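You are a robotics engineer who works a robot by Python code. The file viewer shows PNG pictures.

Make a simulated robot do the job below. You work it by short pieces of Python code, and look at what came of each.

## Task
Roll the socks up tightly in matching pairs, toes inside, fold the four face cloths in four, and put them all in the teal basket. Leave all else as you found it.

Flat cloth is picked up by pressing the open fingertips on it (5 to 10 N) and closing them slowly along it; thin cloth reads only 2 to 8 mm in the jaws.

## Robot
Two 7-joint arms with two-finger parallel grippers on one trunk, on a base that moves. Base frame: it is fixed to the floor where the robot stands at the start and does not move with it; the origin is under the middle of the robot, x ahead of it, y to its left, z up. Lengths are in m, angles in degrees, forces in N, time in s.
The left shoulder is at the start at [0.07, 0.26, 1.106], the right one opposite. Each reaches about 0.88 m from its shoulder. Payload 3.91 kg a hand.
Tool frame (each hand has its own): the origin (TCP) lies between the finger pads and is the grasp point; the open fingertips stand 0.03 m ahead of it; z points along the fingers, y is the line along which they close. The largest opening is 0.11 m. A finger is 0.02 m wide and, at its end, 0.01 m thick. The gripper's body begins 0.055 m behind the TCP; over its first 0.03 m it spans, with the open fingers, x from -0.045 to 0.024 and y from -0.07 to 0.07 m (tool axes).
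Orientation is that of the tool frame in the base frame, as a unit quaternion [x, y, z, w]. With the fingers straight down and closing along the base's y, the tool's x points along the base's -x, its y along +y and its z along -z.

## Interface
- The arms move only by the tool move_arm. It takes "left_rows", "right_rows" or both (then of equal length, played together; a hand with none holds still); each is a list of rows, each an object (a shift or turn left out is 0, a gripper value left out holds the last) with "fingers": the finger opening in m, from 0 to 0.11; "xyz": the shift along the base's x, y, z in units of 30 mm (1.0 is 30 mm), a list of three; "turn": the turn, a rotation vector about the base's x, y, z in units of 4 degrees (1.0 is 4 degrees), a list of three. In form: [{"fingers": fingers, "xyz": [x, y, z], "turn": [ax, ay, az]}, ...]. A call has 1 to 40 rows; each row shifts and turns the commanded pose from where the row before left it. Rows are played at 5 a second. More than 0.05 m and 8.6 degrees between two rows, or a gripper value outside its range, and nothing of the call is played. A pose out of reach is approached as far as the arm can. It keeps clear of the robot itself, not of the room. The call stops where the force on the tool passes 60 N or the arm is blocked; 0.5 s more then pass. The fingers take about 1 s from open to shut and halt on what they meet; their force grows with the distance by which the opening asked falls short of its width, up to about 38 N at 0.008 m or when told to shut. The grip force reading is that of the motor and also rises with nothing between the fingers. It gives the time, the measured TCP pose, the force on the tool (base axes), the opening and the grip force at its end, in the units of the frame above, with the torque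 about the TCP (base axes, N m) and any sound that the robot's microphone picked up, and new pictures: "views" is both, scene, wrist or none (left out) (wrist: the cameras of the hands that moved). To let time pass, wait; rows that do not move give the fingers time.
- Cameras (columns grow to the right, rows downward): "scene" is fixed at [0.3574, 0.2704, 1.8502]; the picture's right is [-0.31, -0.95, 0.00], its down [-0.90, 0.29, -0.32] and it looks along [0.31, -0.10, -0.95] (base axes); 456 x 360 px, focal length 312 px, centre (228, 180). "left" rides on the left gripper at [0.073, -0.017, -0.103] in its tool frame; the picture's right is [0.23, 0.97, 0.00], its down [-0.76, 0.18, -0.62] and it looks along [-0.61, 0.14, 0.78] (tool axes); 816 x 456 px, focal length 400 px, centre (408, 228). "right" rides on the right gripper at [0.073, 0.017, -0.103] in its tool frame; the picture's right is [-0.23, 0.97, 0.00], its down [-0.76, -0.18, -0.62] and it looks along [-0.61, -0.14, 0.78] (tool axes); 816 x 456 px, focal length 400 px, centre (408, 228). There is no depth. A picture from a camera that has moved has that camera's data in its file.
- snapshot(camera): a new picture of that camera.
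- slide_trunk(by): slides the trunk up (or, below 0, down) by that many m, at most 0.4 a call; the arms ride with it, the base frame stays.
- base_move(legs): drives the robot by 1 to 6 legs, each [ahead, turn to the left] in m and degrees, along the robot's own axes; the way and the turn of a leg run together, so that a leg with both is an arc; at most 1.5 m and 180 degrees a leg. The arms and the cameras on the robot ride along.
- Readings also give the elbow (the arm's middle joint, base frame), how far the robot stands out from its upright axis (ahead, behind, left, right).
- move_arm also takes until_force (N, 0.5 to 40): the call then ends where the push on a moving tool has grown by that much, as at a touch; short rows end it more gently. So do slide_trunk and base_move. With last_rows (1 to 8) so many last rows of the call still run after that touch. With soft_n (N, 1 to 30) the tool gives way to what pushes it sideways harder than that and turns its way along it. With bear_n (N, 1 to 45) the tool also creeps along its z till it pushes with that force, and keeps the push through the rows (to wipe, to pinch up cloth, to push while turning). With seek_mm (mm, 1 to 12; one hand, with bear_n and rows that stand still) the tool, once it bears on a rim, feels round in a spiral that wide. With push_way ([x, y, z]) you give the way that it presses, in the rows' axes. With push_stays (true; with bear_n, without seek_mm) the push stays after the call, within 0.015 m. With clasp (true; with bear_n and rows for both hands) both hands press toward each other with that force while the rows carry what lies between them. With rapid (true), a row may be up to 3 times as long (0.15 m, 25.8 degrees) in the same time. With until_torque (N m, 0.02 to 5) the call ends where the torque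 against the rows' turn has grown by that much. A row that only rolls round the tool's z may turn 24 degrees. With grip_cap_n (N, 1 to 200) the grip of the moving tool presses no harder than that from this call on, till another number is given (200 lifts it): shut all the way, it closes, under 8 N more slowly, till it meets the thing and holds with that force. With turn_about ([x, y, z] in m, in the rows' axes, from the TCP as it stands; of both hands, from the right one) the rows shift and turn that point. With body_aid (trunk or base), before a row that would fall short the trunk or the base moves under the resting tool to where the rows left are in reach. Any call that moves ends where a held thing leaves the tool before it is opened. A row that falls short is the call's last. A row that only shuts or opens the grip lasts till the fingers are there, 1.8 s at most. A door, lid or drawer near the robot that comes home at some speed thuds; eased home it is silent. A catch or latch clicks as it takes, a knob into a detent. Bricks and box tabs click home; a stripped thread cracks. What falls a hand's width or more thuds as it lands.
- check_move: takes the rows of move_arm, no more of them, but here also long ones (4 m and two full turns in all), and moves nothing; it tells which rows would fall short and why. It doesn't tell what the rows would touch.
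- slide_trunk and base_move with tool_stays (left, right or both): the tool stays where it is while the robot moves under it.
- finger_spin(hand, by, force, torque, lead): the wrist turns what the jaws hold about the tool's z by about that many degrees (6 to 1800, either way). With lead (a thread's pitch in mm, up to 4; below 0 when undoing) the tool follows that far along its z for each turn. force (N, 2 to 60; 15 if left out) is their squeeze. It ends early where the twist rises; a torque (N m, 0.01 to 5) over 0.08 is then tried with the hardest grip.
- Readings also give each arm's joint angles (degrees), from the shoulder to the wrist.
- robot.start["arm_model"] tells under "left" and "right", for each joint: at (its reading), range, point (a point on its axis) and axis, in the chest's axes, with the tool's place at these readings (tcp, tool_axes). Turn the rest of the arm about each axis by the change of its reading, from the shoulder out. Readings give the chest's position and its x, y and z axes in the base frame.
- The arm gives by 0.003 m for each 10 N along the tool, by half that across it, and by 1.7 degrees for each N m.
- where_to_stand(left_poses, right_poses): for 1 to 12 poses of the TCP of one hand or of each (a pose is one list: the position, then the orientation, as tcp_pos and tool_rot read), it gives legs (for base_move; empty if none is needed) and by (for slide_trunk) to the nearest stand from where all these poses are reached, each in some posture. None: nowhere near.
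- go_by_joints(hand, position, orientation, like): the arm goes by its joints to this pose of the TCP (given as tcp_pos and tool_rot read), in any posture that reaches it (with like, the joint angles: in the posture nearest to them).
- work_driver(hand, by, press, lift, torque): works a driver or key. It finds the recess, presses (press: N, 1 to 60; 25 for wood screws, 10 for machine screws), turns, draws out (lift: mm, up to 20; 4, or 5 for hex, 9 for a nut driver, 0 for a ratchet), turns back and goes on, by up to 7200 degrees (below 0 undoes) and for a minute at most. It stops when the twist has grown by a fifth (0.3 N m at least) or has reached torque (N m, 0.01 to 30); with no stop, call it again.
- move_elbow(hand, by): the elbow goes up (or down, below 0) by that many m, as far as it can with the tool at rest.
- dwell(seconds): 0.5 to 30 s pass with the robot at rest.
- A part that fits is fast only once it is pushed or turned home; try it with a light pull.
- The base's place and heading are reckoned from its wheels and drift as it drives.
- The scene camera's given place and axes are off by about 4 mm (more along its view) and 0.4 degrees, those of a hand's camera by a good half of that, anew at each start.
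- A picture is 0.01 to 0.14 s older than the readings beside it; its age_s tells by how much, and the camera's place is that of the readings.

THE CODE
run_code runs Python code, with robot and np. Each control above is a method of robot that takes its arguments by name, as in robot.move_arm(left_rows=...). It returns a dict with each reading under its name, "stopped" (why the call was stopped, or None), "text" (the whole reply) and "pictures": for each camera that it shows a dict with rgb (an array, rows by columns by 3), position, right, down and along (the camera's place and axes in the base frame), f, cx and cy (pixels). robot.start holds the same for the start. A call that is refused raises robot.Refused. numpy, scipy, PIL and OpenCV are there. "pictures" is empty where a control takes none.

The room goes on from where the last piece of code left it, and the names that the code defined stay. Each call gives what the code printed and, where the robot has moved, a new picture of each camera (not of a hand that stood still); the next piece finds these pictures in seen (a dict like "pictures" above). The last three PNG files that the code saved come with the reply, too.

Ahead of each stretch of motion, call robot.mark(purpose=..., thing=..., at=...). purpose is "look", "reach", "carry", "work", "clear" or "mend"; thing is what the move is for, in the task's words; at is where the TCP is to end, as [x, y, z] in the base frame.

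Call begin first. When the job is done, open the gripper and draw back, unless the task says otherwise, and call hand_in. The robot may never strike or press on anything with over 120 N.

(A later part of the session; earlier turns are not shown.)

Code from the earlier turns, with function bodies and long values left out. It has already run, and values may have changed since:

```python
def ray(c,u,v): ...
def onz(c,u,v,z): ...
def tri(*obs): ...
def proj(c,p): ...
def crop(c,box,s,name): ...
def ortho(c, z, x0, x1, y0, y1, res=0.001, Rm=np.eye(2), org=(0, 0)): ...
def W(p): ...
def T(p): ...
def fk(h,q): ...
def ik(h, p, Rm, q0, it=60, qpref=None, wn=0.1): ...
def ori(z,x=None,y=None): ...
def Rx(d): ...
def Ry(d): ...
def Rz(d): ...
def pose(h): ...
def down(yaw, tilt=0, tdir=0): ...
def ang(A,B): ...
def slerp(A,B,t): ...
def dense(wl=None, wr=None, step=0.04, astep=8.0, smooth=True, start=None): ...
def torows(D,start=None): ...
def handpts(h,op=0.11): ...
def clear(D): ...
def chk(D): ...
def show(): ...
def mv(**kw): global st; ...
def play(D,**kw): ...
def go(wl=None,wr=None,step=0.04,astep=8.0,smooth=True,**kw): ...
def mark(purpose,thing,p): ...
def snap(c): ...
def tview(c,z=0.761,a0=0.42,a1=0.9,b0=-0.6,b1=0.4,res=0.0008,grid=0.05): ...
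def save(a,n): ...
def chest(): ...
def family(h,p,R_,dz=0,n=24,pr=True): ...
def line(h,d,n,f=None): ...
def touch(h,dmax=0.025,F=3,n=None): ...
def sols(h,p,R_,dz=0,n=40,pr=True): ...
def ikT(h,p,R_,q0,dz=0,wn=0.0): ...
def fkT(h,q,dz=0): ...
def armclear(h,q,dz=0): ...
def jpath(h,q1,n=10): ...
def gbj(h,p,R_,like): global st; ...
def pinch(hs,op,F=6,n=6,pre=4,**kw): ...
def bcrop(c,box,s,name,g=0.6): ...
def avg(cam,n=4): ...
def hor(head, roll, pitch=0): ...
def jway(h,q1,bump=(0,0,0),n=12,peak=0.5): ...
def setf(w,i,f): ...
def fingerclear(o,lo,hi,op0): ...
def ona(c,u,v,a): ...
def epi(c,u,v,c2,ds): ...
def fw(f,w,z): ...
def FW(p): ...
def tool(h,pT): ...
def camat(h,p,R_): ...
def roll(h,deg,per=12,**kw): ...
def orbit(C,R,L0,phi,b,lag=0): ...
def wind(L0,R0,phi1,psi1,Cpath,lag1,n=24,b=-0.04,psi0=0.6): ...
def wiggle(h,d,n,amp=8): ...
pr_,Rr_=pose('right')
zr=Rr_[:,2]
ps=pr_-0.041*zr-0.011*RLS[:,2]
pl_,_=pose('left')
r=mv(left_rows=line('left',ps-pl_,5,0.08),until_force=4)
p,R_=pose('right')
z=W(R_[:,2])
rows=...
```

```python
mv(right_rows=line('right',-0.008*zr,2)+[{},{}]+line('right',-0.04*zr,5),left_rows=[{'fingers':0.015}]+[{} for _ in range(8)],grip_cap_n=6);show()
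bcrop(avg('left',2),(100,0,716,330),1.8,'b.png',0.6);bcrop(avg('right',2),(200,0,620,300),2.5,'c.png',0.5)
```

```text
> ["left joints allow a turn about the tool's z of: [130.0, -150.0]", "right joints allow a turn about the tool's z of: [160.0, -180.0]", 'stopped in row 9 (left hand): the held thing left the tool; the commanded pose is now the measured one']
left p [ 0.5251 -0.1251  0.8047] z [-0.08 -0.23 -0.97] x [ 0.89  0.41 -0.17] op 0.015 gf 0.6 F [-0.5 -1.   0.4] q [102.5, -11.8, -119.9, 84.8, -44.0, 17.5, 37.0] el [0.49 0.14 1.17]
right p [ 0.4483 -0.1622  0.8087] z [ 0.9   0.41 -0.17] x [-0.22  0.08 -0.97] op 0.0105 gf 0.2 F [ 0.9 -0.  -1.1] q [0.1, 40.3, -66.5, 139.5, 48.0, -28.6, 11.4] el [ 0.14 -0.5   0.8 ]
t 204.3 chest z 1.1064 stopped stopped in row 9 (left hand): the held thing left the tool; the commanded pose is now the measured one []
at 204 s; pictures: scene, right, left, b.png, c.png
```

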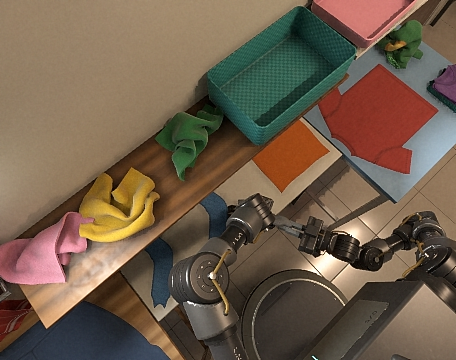

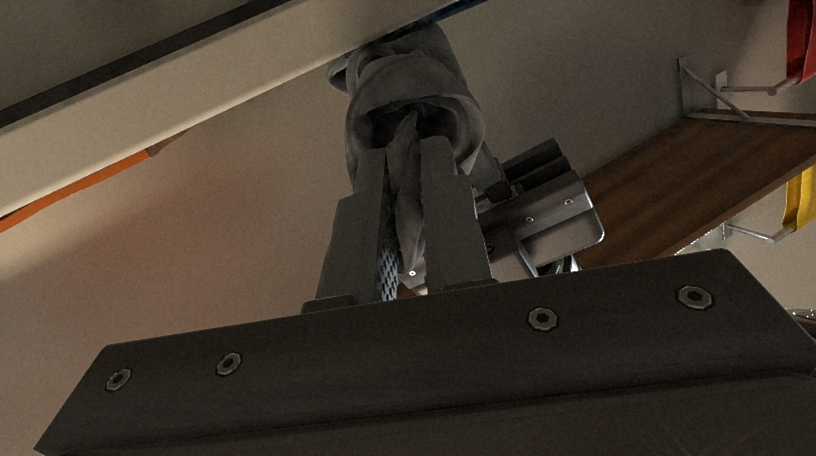

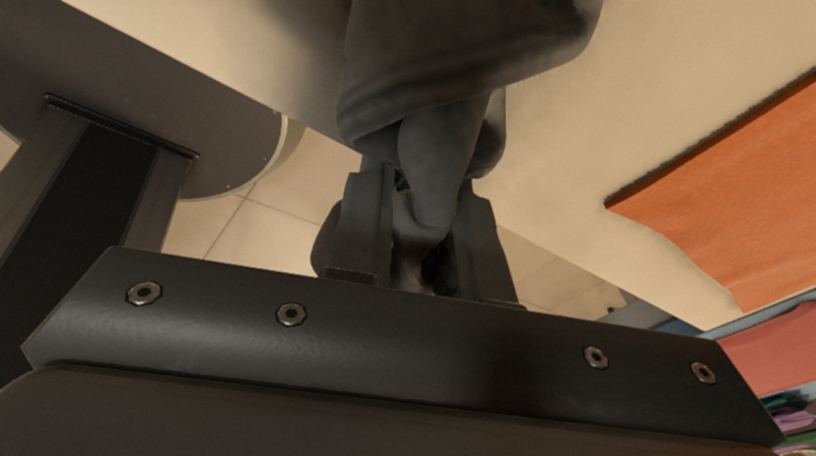

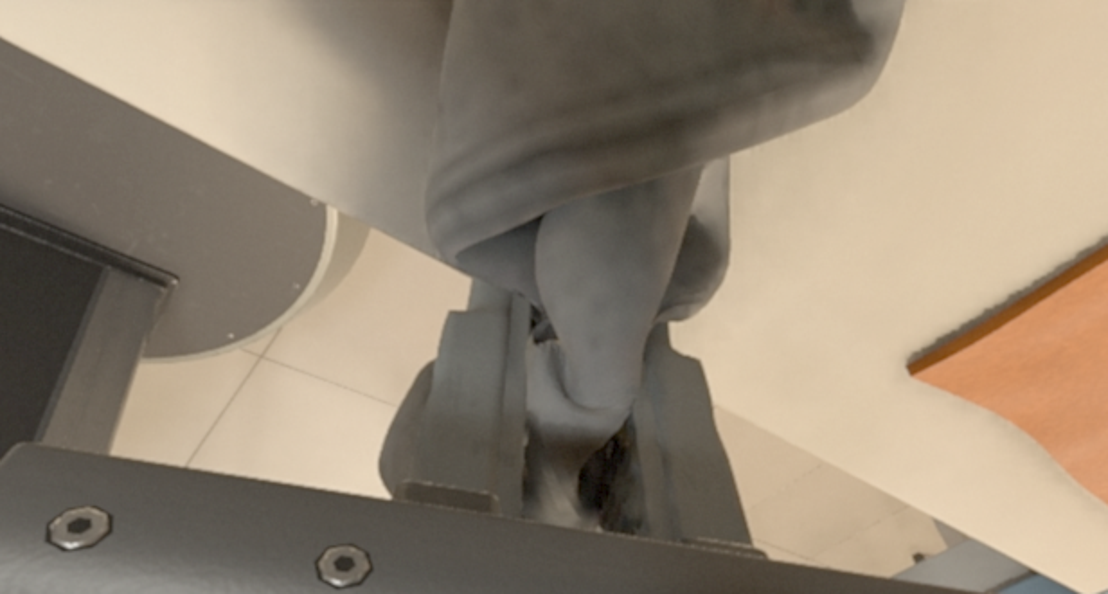

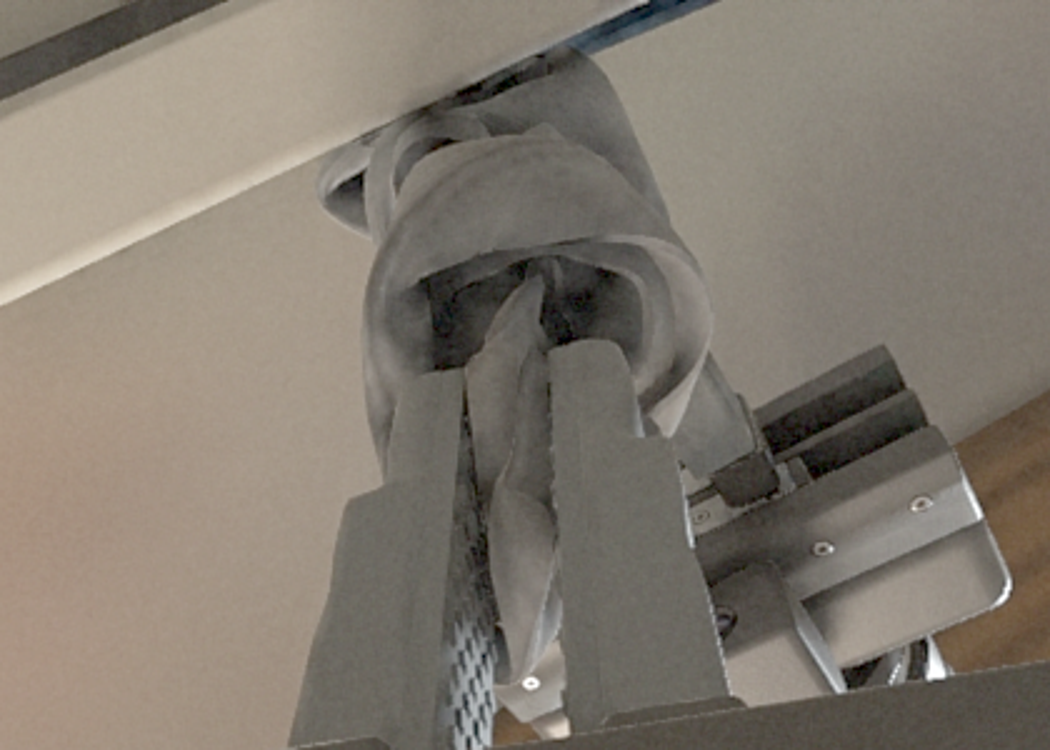

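```python
pl_,Rl_=pose('left');p,R_=pose('right')
mark('mend','gray sock roll',p+0.10*zr)
go(wl=[(pl_,None,0.05),(pl_,None,0.08),(pl_-0.05*Rl_[:,2],None,0.09),((0.50,-0.08,0.91),down(25,5,200))],step=0.025,smooth=False,grip_cap_n=200)
bcrop(avg('left',2),(100,0,716,330),1.8,'a.png',0.6)
mv(right_rows=line('right',0.06*zr,8));show()
bcrop(avg('left',2),(100,0,716,330),1.8,'b.png',0.6);bcrop(avg('right',2),(200,0,620,300),2.5,'c.png',0.5)
```

```text
> ["left joints allow a turn about the tool's z of: [140.0, -140.0]"]
  > ["right joints allow a turn about the tool's z of: [150.0, -190.0]"]
left p [ 0.5003 -0.08    0.9095] z [-0.08 -0.03 -1.  ] x [ 0.9   0.42 -0.09] op 0.0901 gf 0.1 F [-0.1 -0.3  0.1] q [117.8, -10.7, -114.8, 93.5, -54.7, 29.5, 41.9] el [0.46 0.15 1.27]
right p [ 0.5018 -0.1376  0.7984] z [ 0.9   0.41 -0.17] x [-0.22  0.08 -0.97] op 0.0105 gf 0.1 F [ 0.3 -0.  -0.8] q [8.4, 36.0, -65.5, 131.0, 42.9, -32.4, 18.9] el [ 0.19 -0.47  0.79]
t 209.0 chest z 1.1069 stopped None []
at 209 s; pictures: scene, right, left, a.png, b.png, c.png
```

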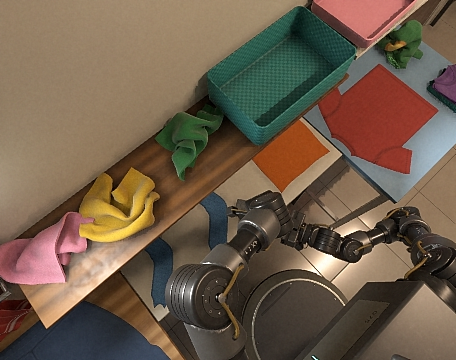

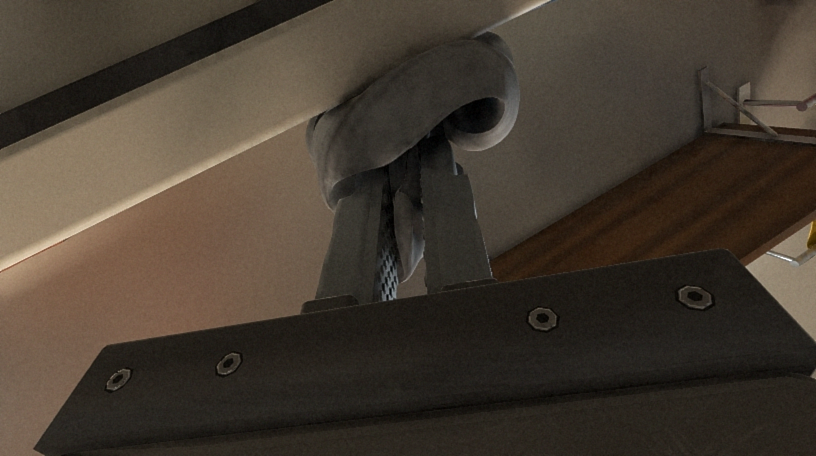

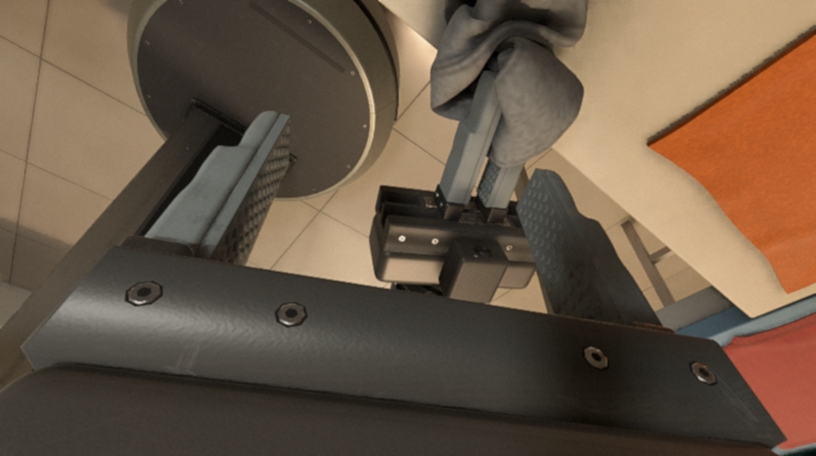

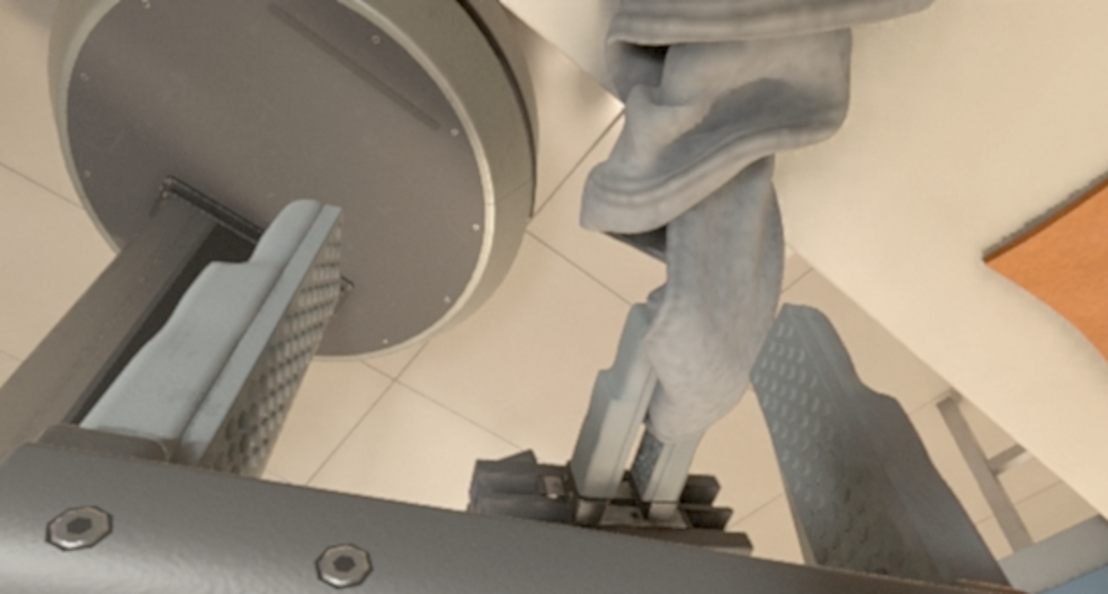

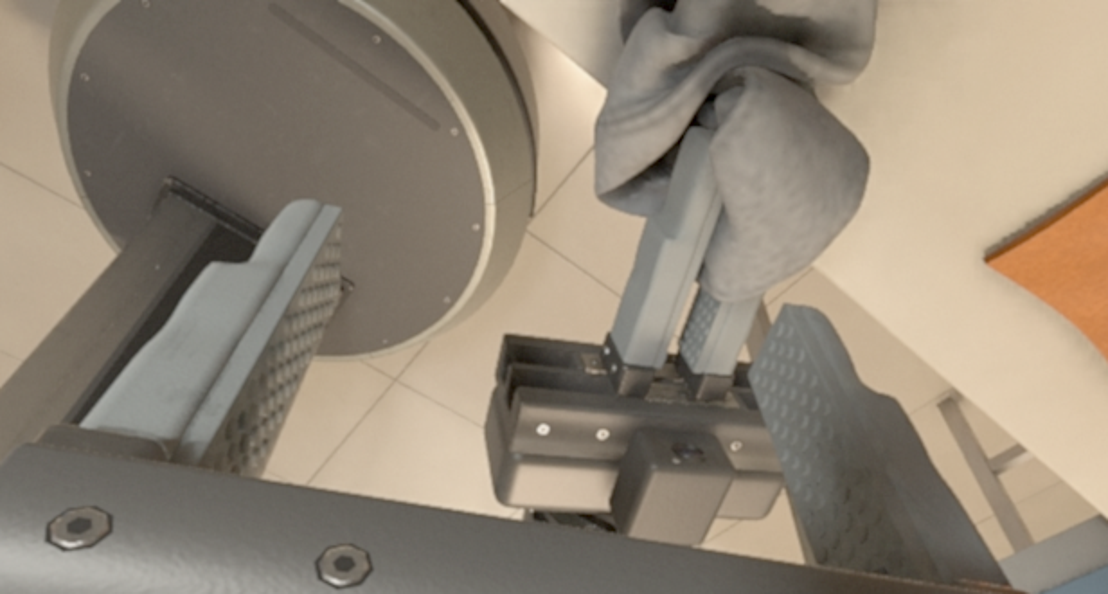

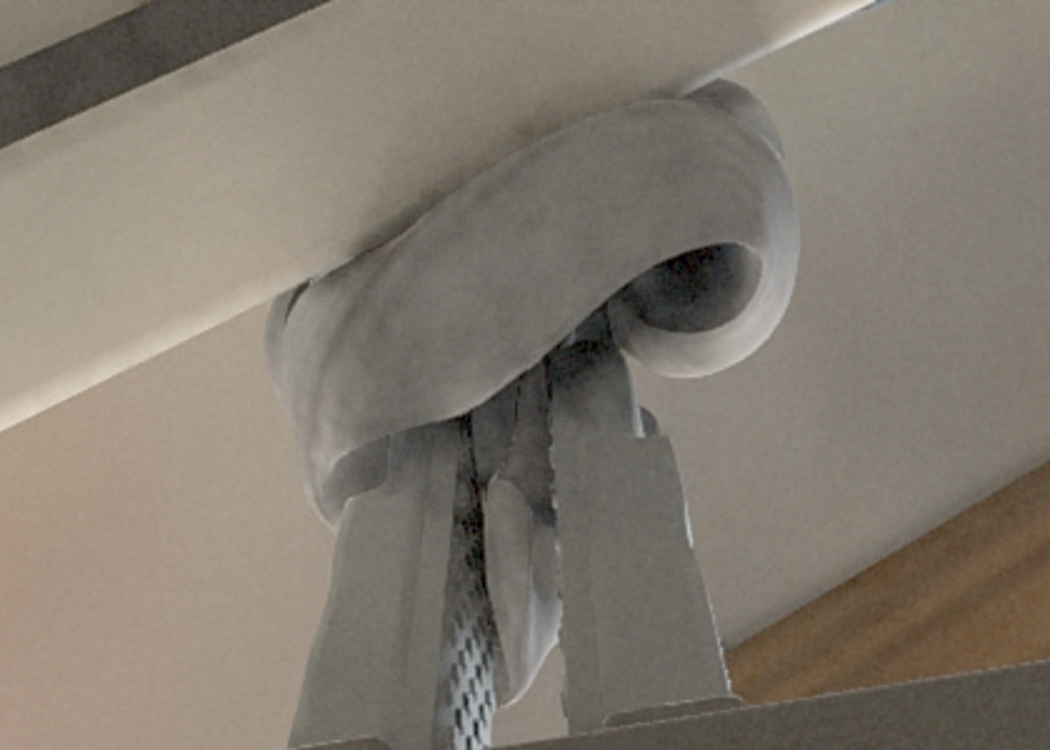

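```python
p,R_=pose('right');pl_,Rl_=pose('left')
mark('mend','gray socks, roll up again',(0.45,-0.04,1.06))
mv(right_rows=[{'fingers':0.0},{'fingers':0.0}],grip_cap_n=200)
wl=[((0.47,0.02,0.94),down(10,15,-90),0.08),((0.46,0.10,0.93),down(-30,40,-90)),((0.45,0.13,0.90),hor(-90,20,25)),((0.45,0.14,0.88),hor(-90,0))]
wr=[(p+[-0.005,0,0.02],None),((0.485,-0.11,0.90),hor(45,187,5)),((0.465,-0.07,1.0),hor(70,190,0)),((0.455,-0.045,1.07),hor(90,195,0))]
D=dense(wl,wr,step=0.025);txt=robot.check_move(**torows(D))['text'];print(txt,clear(D))
if 'every row' in txt:
    play(D);show()
    bcrop(avg('left',2),(200,0,616,230),2.2,'b.png',0.7);bcrop(avg('right',2),(100,0,700,330),1.8,'c.png',0.5);crop(avg('scene'),(200,190,320,310),8,'a.png')
```

```text
> ["right joints allow a turn about the tool's z of: [150.0, -190.0]"]
every row is in reach {}
  > ["left joints allow a turn about the tool's z of: [50.0, -290.0]", "right joints allow a turn about the tool's z of: [70.0, -270.0]"]
left p [0.4492 0.1402 0.8813] z [-0. -1.  0.] x [-0.01  0.    1.  ] op 0.0799 gf 0.0 F [-1.  -1.4  0.1] q [71.4, 61.7, -114.2, 120.3, 13.3, 32.9, -123.1] el [0.32 0.57 1.03]
right p [ 0.4553 -0.0448  1.0702] z [-0.01  1.    0.  ] x [-0.26 -0.   -0.97] op 0.0041 gf 38.0 F [ 0.8 -0.2 -1.7] q [71.6, 48.5, -72.3, 134.2, -11.7, 5.7, 99.1] el [ 0.39 -0.54  1.03]
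t 215.9 chest z 1.1069 stopped None []
at 217 s; pictures: scene, right, left, b.png, c.png, a.png
```

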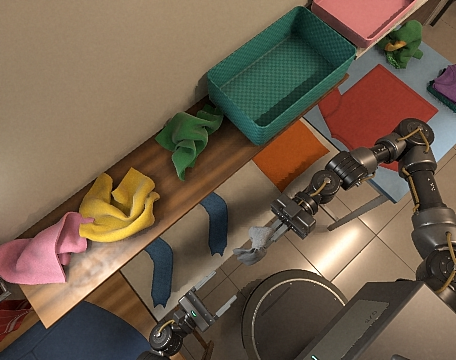

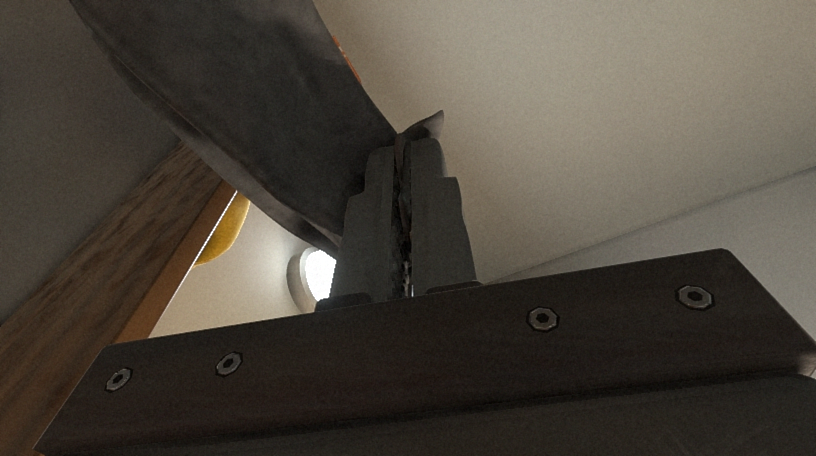

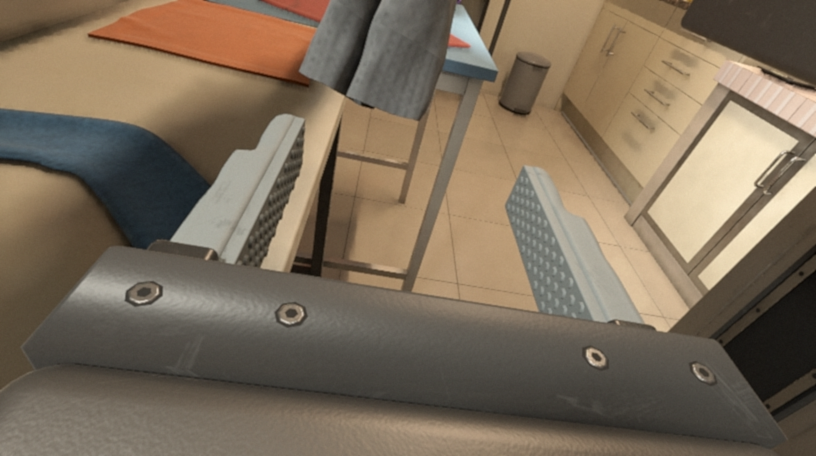

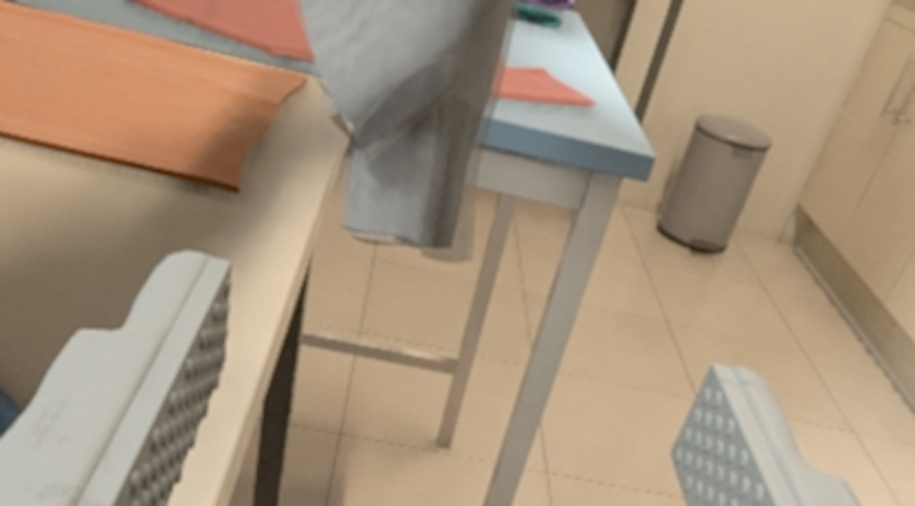

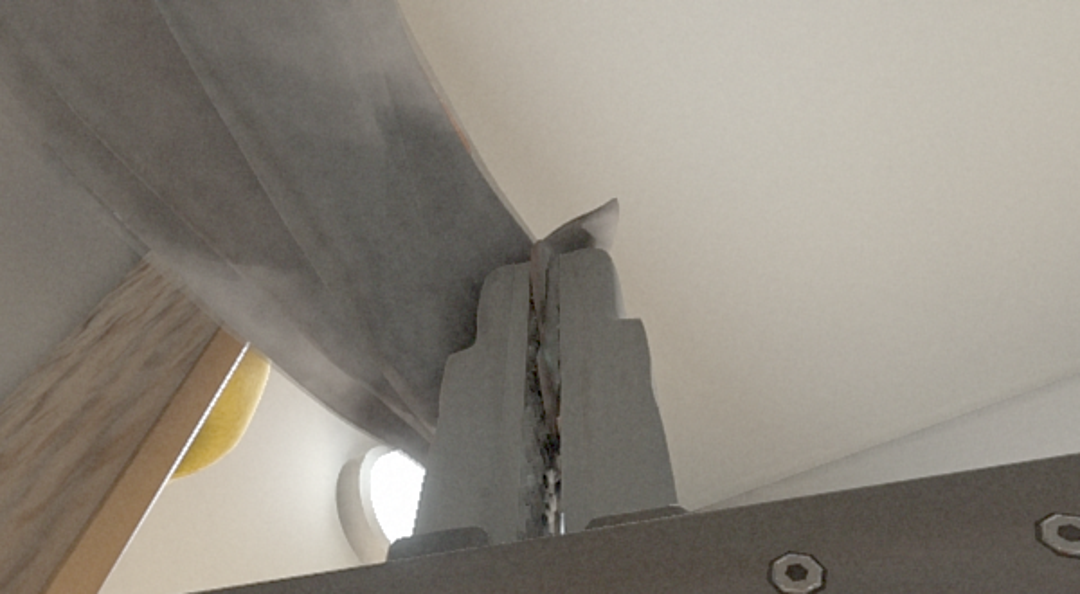

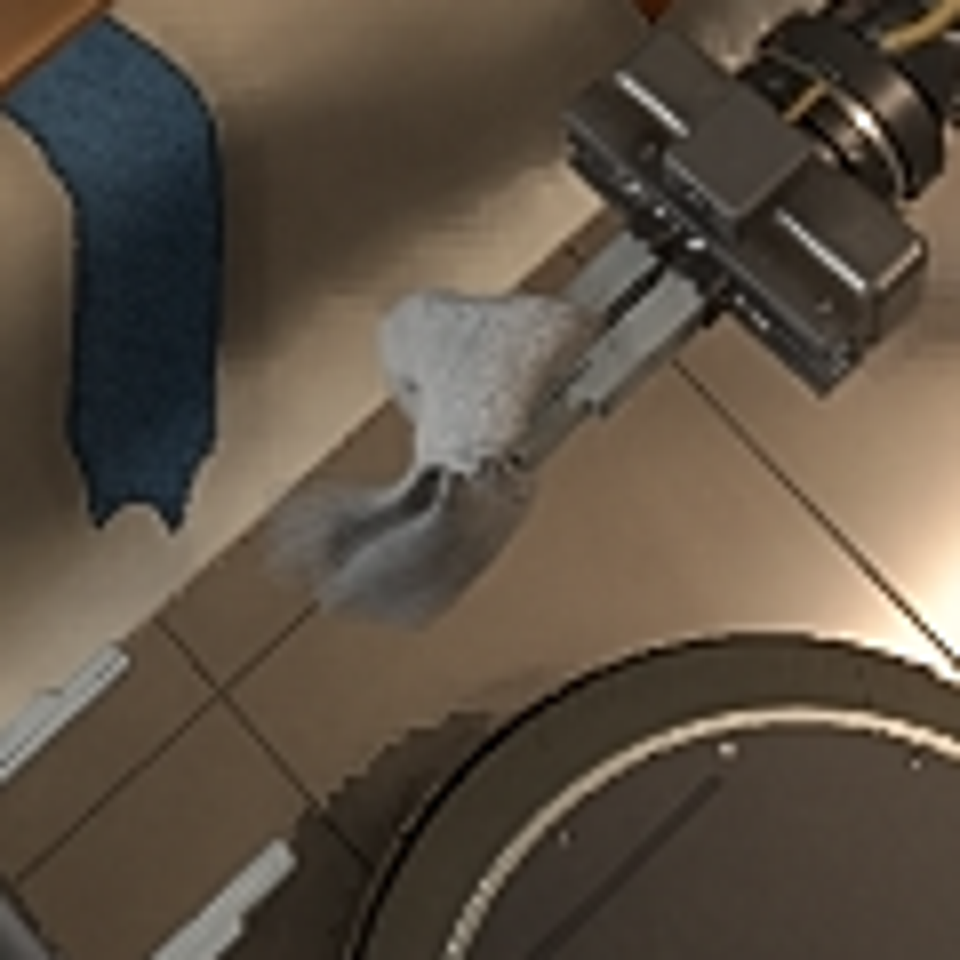

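```python
r=robot.dwell(seconds=3)
bcrop(avg('left',2),(200,0,616,230),2.2,'b.png',0.7);bcrop(avg('right',2),(0,0,600,330),1.8,'c.png',0.5);crop(avg('scene'),(200,190,320,310),8,'a.png')
```

```text
at 223 s; pictures: scene, b.png, c.png, a.png
```

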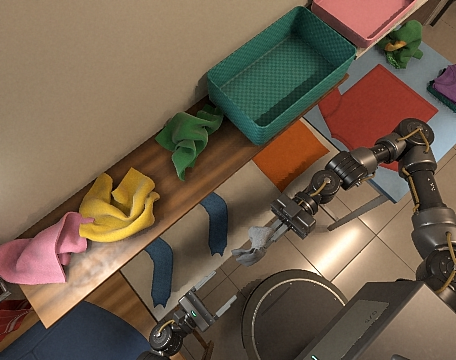

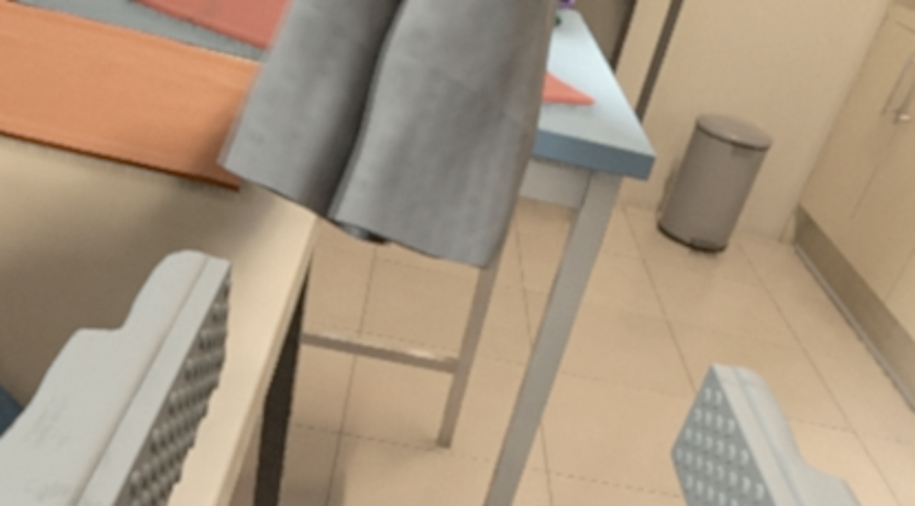

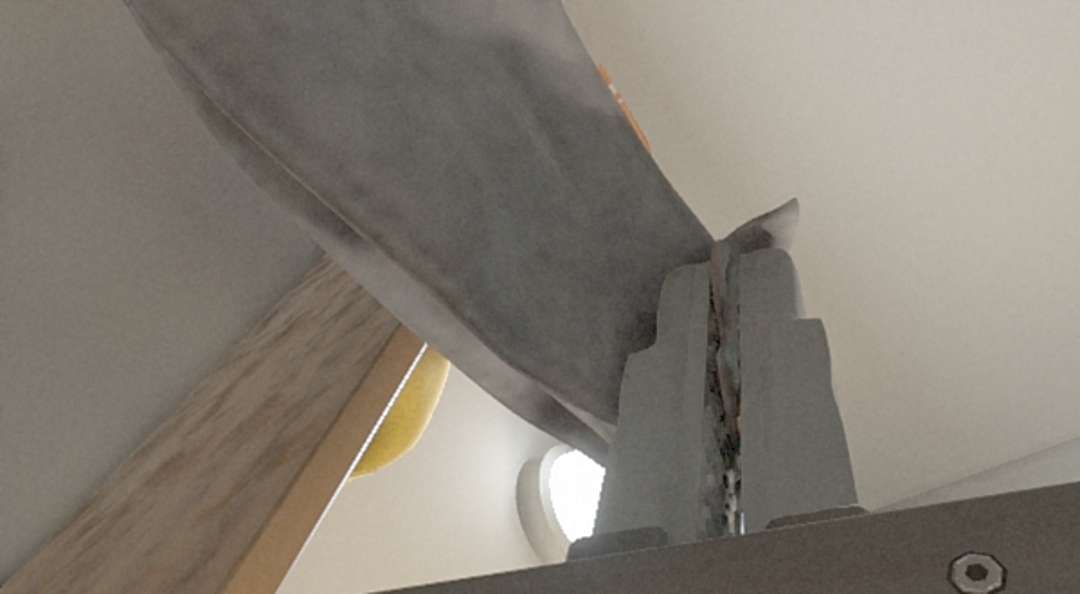

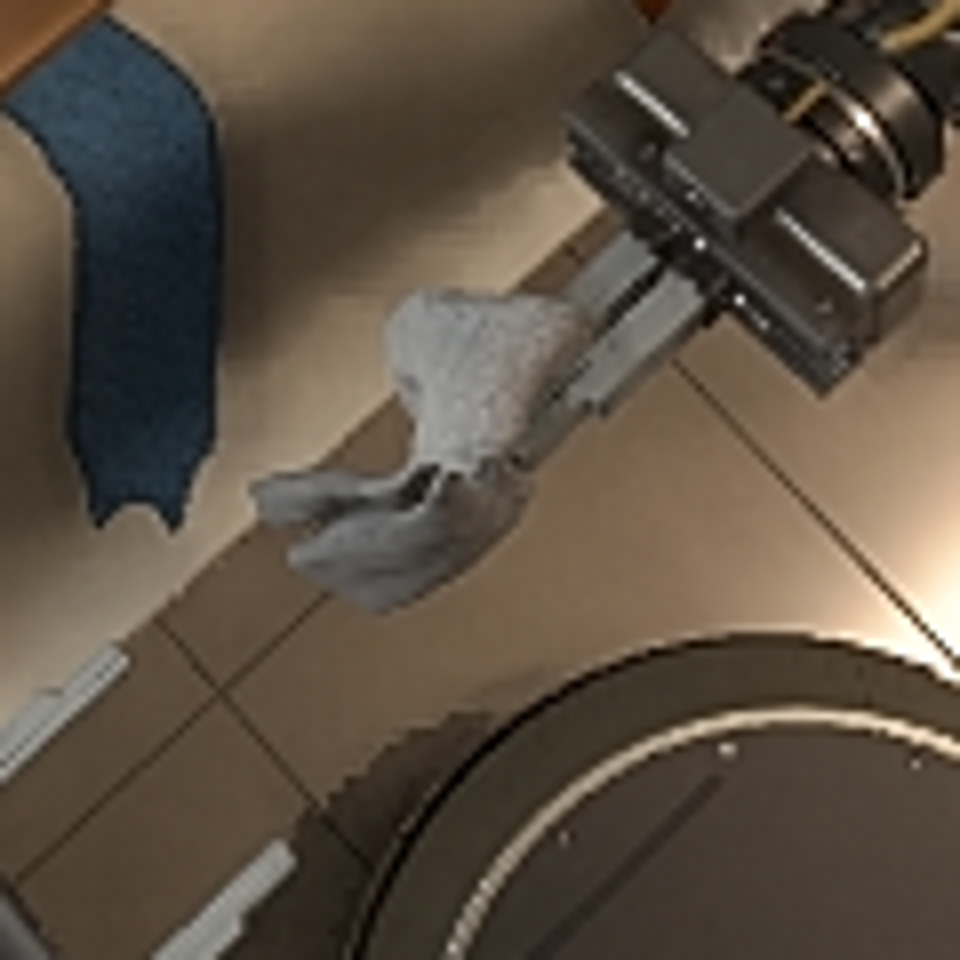

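```python
Lc,Sc=snap('left'),snap('scene')
crop(Sc,(220,215,280,275),16,'a.png');bcrop(Lc,(270,0,480,140),5,'b.png',0.7)
for n,o in [('o1',[(Lc,301,73),(Sc,231.5,251)]),('i1',[(Lc,352,97),(Sc,236.5,259)]),('i2',[(Lc,420,120),(Sc,247,266)])]:
    p,e=tri(*o);print(n,T(p),e)
```

```text
o1 [0.505  0.0304 0.8777] [0.0003, 0.0003]
i1 [0.4774 0.0344 0.8726] [0.0004, 0.0004]
i2 [0.4396 0.0239 0.8638] [0.002, 0.002]
at 223 s; pictures: a.png, b.png
```

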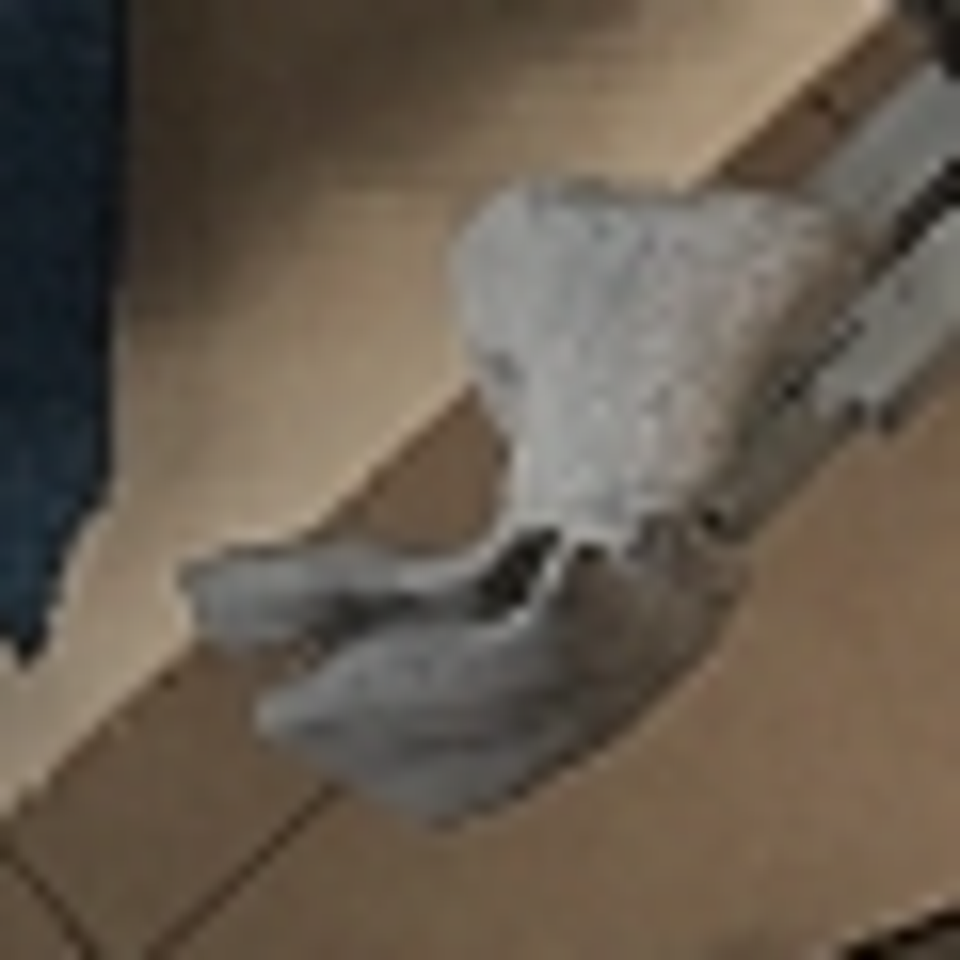

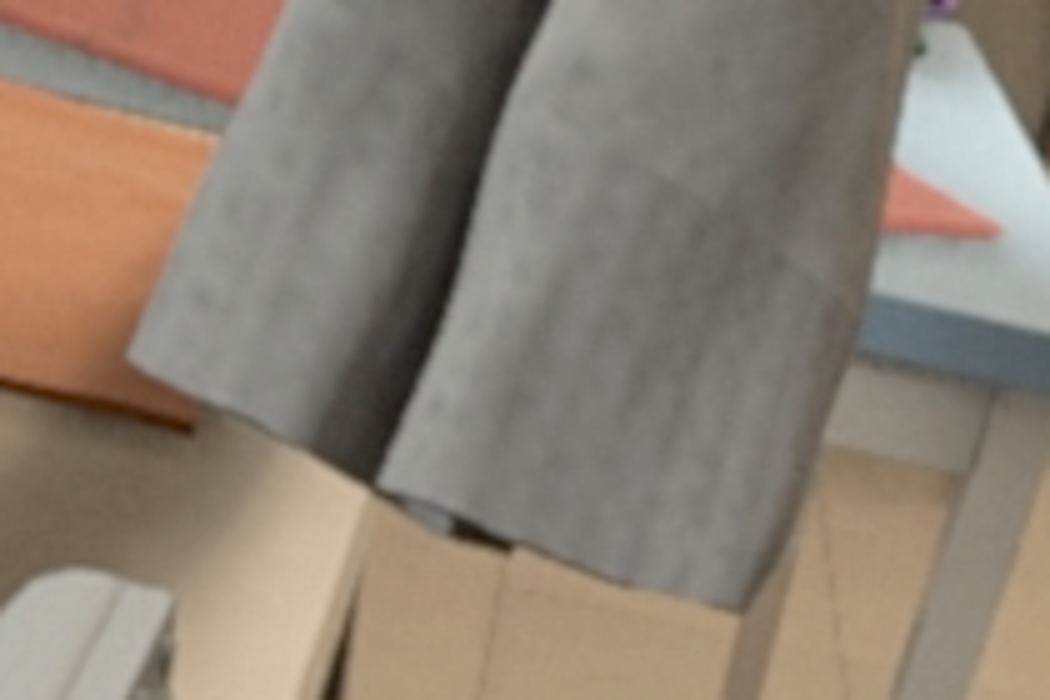

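```python
g=np.array([0.471,0.006,0.888]);RLc=hor(-106,0)
mark('mend','gray socks, cuffs',g)
go(wl=[(g-0.085*RLc[:,2],RLc,0.11),(g,RLc)],step=0.022,grip_cap_n=200)
bcrop(avg('left',2),(150,0,650,330),2,'a.png',0.8)
mv(left_rows=[{'fingers':0.08},{'fingers':0.05},{'fingers':0.025},{'fingers':0.0}]);mv(left_rows=[{'fingers':0.0}]);show()
bcrop(avg('left',2),(150,0,650,330),2,'b.png',0.8);crop(avg('scene'),(200,190,320,310),8,'c.png')
```

```text
> ["left joints allow a turn about the tool's z of: [60.0, -300.0]"]
  > ["left joints allow a turn about the tool's z of: [60.0, -300.0]"]
  > ["left joints allow a turn about the tool's z of: [60.0, -300.0]"]
left p [0.4712 0.0056 0.8879] z [-0.27 -0.96  0.  ] x [0. 0. 1.] op 0.0041 gf 38.1 F [-0.6 -1.8  0.2] q [73.9, 38.0, -110.0, 108.6, 9.6, 34.8, -115.9] el [0.43 0.46 1.01]
right p [ 0.4558 -0.0452  1.0706] z [-0.  1.  0.] x [-0.26  0.   -0.97] op 0.0041 gf 38.6 F [ 0.6 -0.4 -1.6] q [71.6, 48.5, -72.2, 134.3, -11.7, 5.6, 99.1] el [ 0.39 -0.54  1.03]
t 228.3 chest z 1.1069 stopped None []
at 229 s; pictures: scene, left, a.png, b.png, c.png
```

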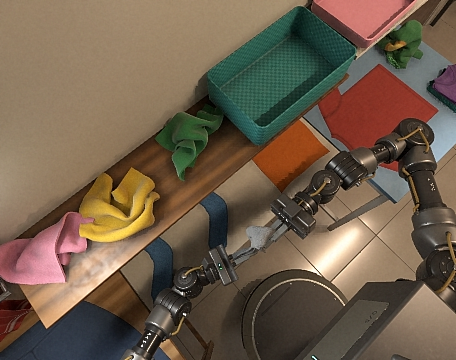

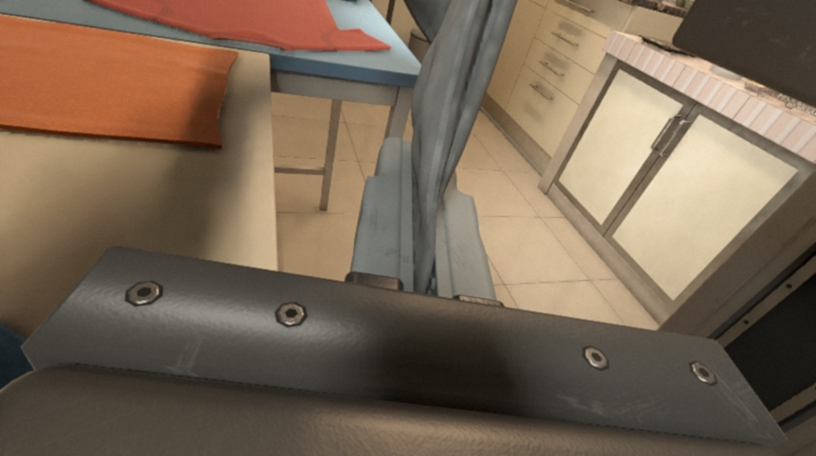

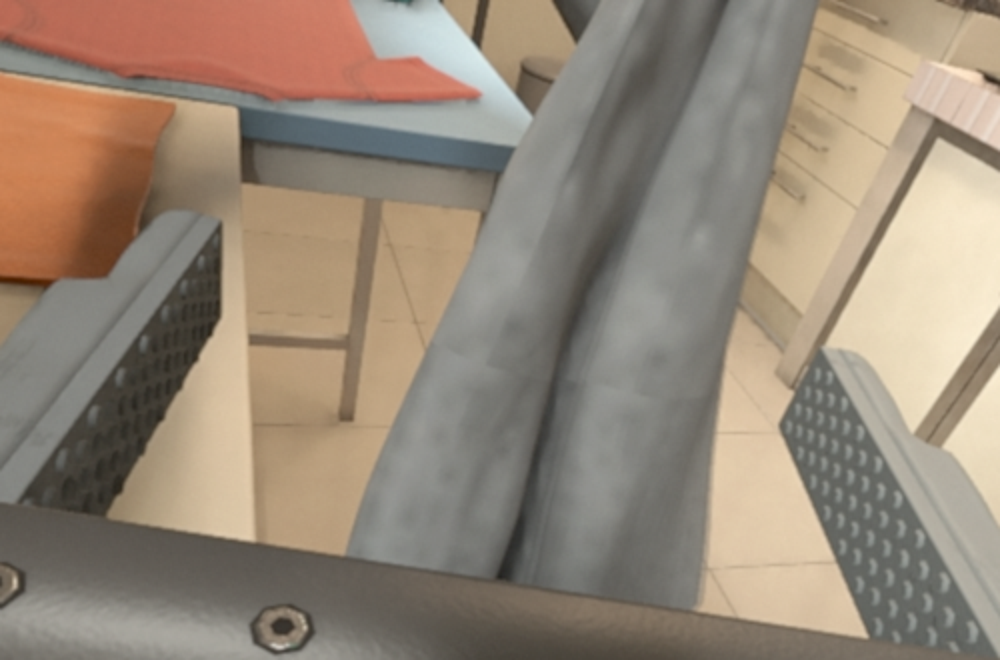

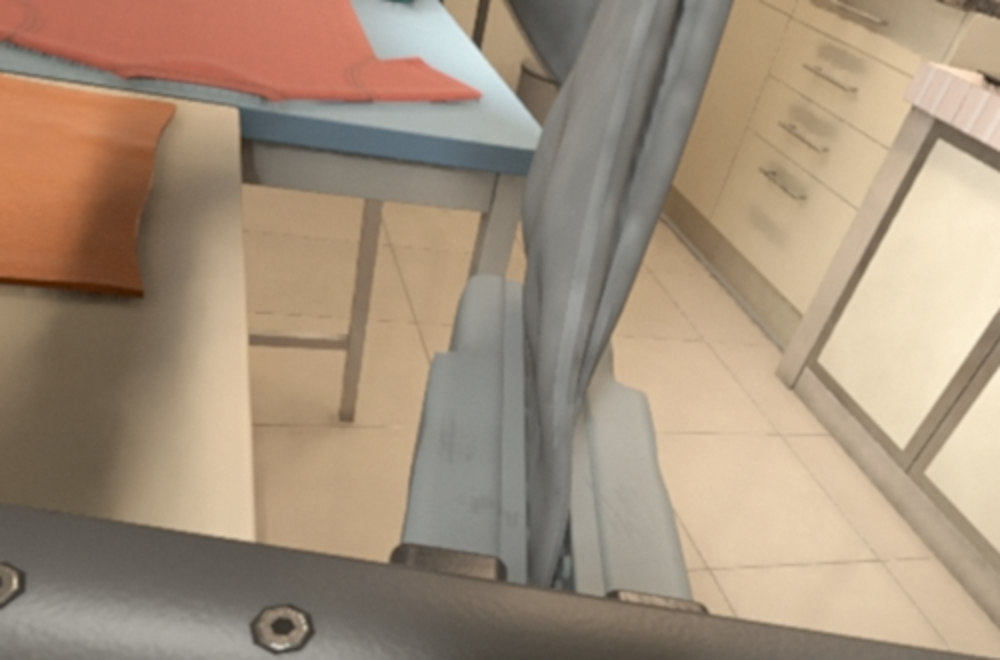

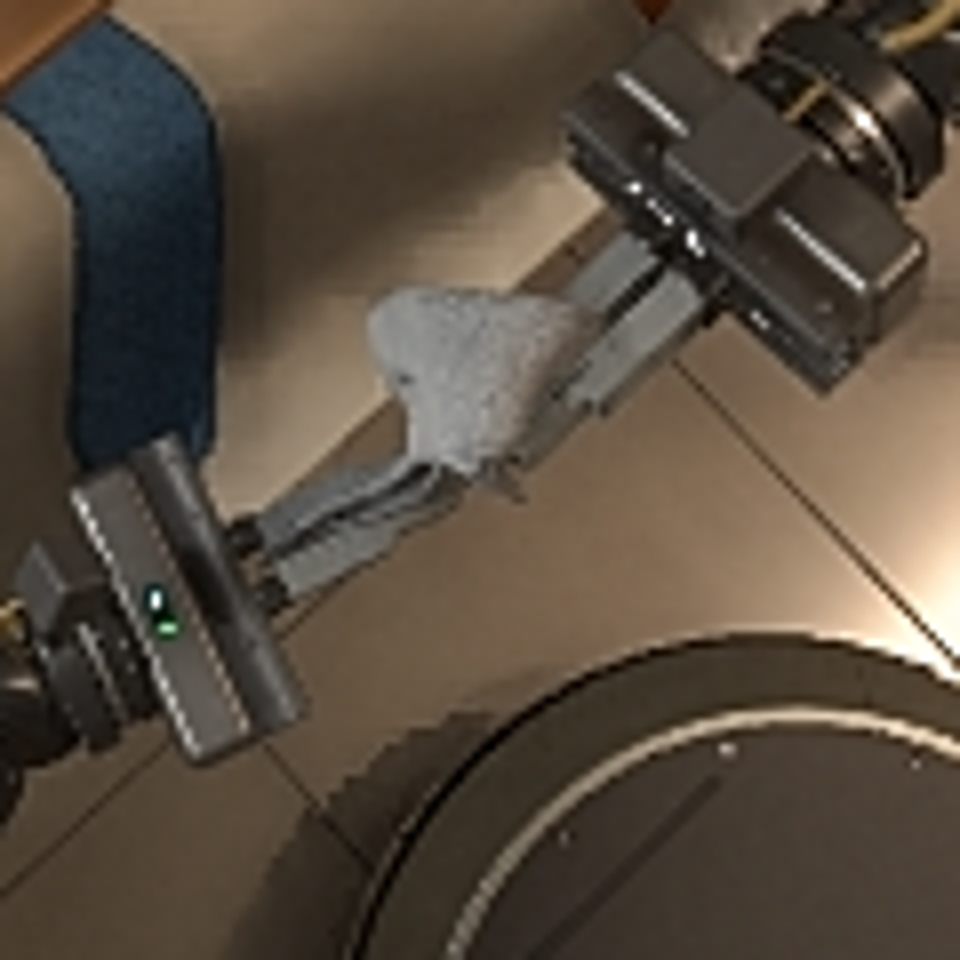

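```python
mark('mend','gray socks',(0.46,0.0,1.125))
wl=[((0.43,0.005,0.93),hor(-98,-45)),((0.425,0.0,1.0),hor(-92,-95)),((0.44,0.0,1.07),hor(-90,-145)),((0.46,0.0,1.125),hor(-90,-180))]
wr=[((0.52,-0.045,1.05),hor(90,210)),((0.545,-0.045,1.0),hor(90,225)),((0.525,-0.045,0.955),hor(90,240)),((0.49,-0.045,0.93),hor(90,245))]
D=dense(wl,wr,step=0.03);txt=robot.check_move(**torows(D))['text'];print(txt,clear(D))
if 'every row' in txt:
    play(D)
    go(wr=[(None,None,0.04),((0.49,-0.06,0.93),None,0.06),((0.485,-0.15,0.95),hor(90,235),0.06)],step=0.03,smooth=False)
    mv(right_rows=[{'turn':[float(x) for x in W([0,-235/11/4,0])]} for _ in range(11)])
    go(wr=[((0.465,-0.13,1.09),hor(90,0),0.07)],step=0.035);show()
    bcrop(avg('left',2),(150,0,650,330),2,'b.png',0.8);bcrop(avg('right',2),(150,0,650,330),2,'a.png',0.8);crop(avg('scene'),(200,190,320,310),8,'c.png')
```

```text
every row is in reach {}
  > ["left joints allow a turn about the tool's z of: [260.0, -70.0]", "right joints allow a turn about the tool's z of: [40.0, -300.0]"]
  > ["right joints allow a turn about the tool's z of: [50.0, -290.0]"]
  > ["right joints allow a turn about the tool's z of: [290.0, -60.0]"]
  > ["right joints allow a turn about the tool's z of: [260.0, -80.0]"]
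left p [0.4596 0.0005 1.1247] z [-0. -1.  0.] x [-0. -0. -1.] op 0.0041 gf 38.2 F [-0.6 -1.7  0.5] q [96.9, 45.7, -95.2, 133.2, 3.7, 2.6, 93.4] el [0.41 0.5  1.14]
right p [ 0.4645 -0.1299  1.091 ] z [ 0.  1. -0.] x [0. 0. 1.] op 0.07 gf 0.1 F [ 0.8  0.2 -1.2] q [77.4, 63.2, -75.6, 132.8, -7.1, 20.9, -92.1] el [ 0.32 -0.6   1.07]
t 241.2 chest z 1.105 stopped None []
at 242 s; pictures: scene, right, left, b.png, a.png, c.png
```

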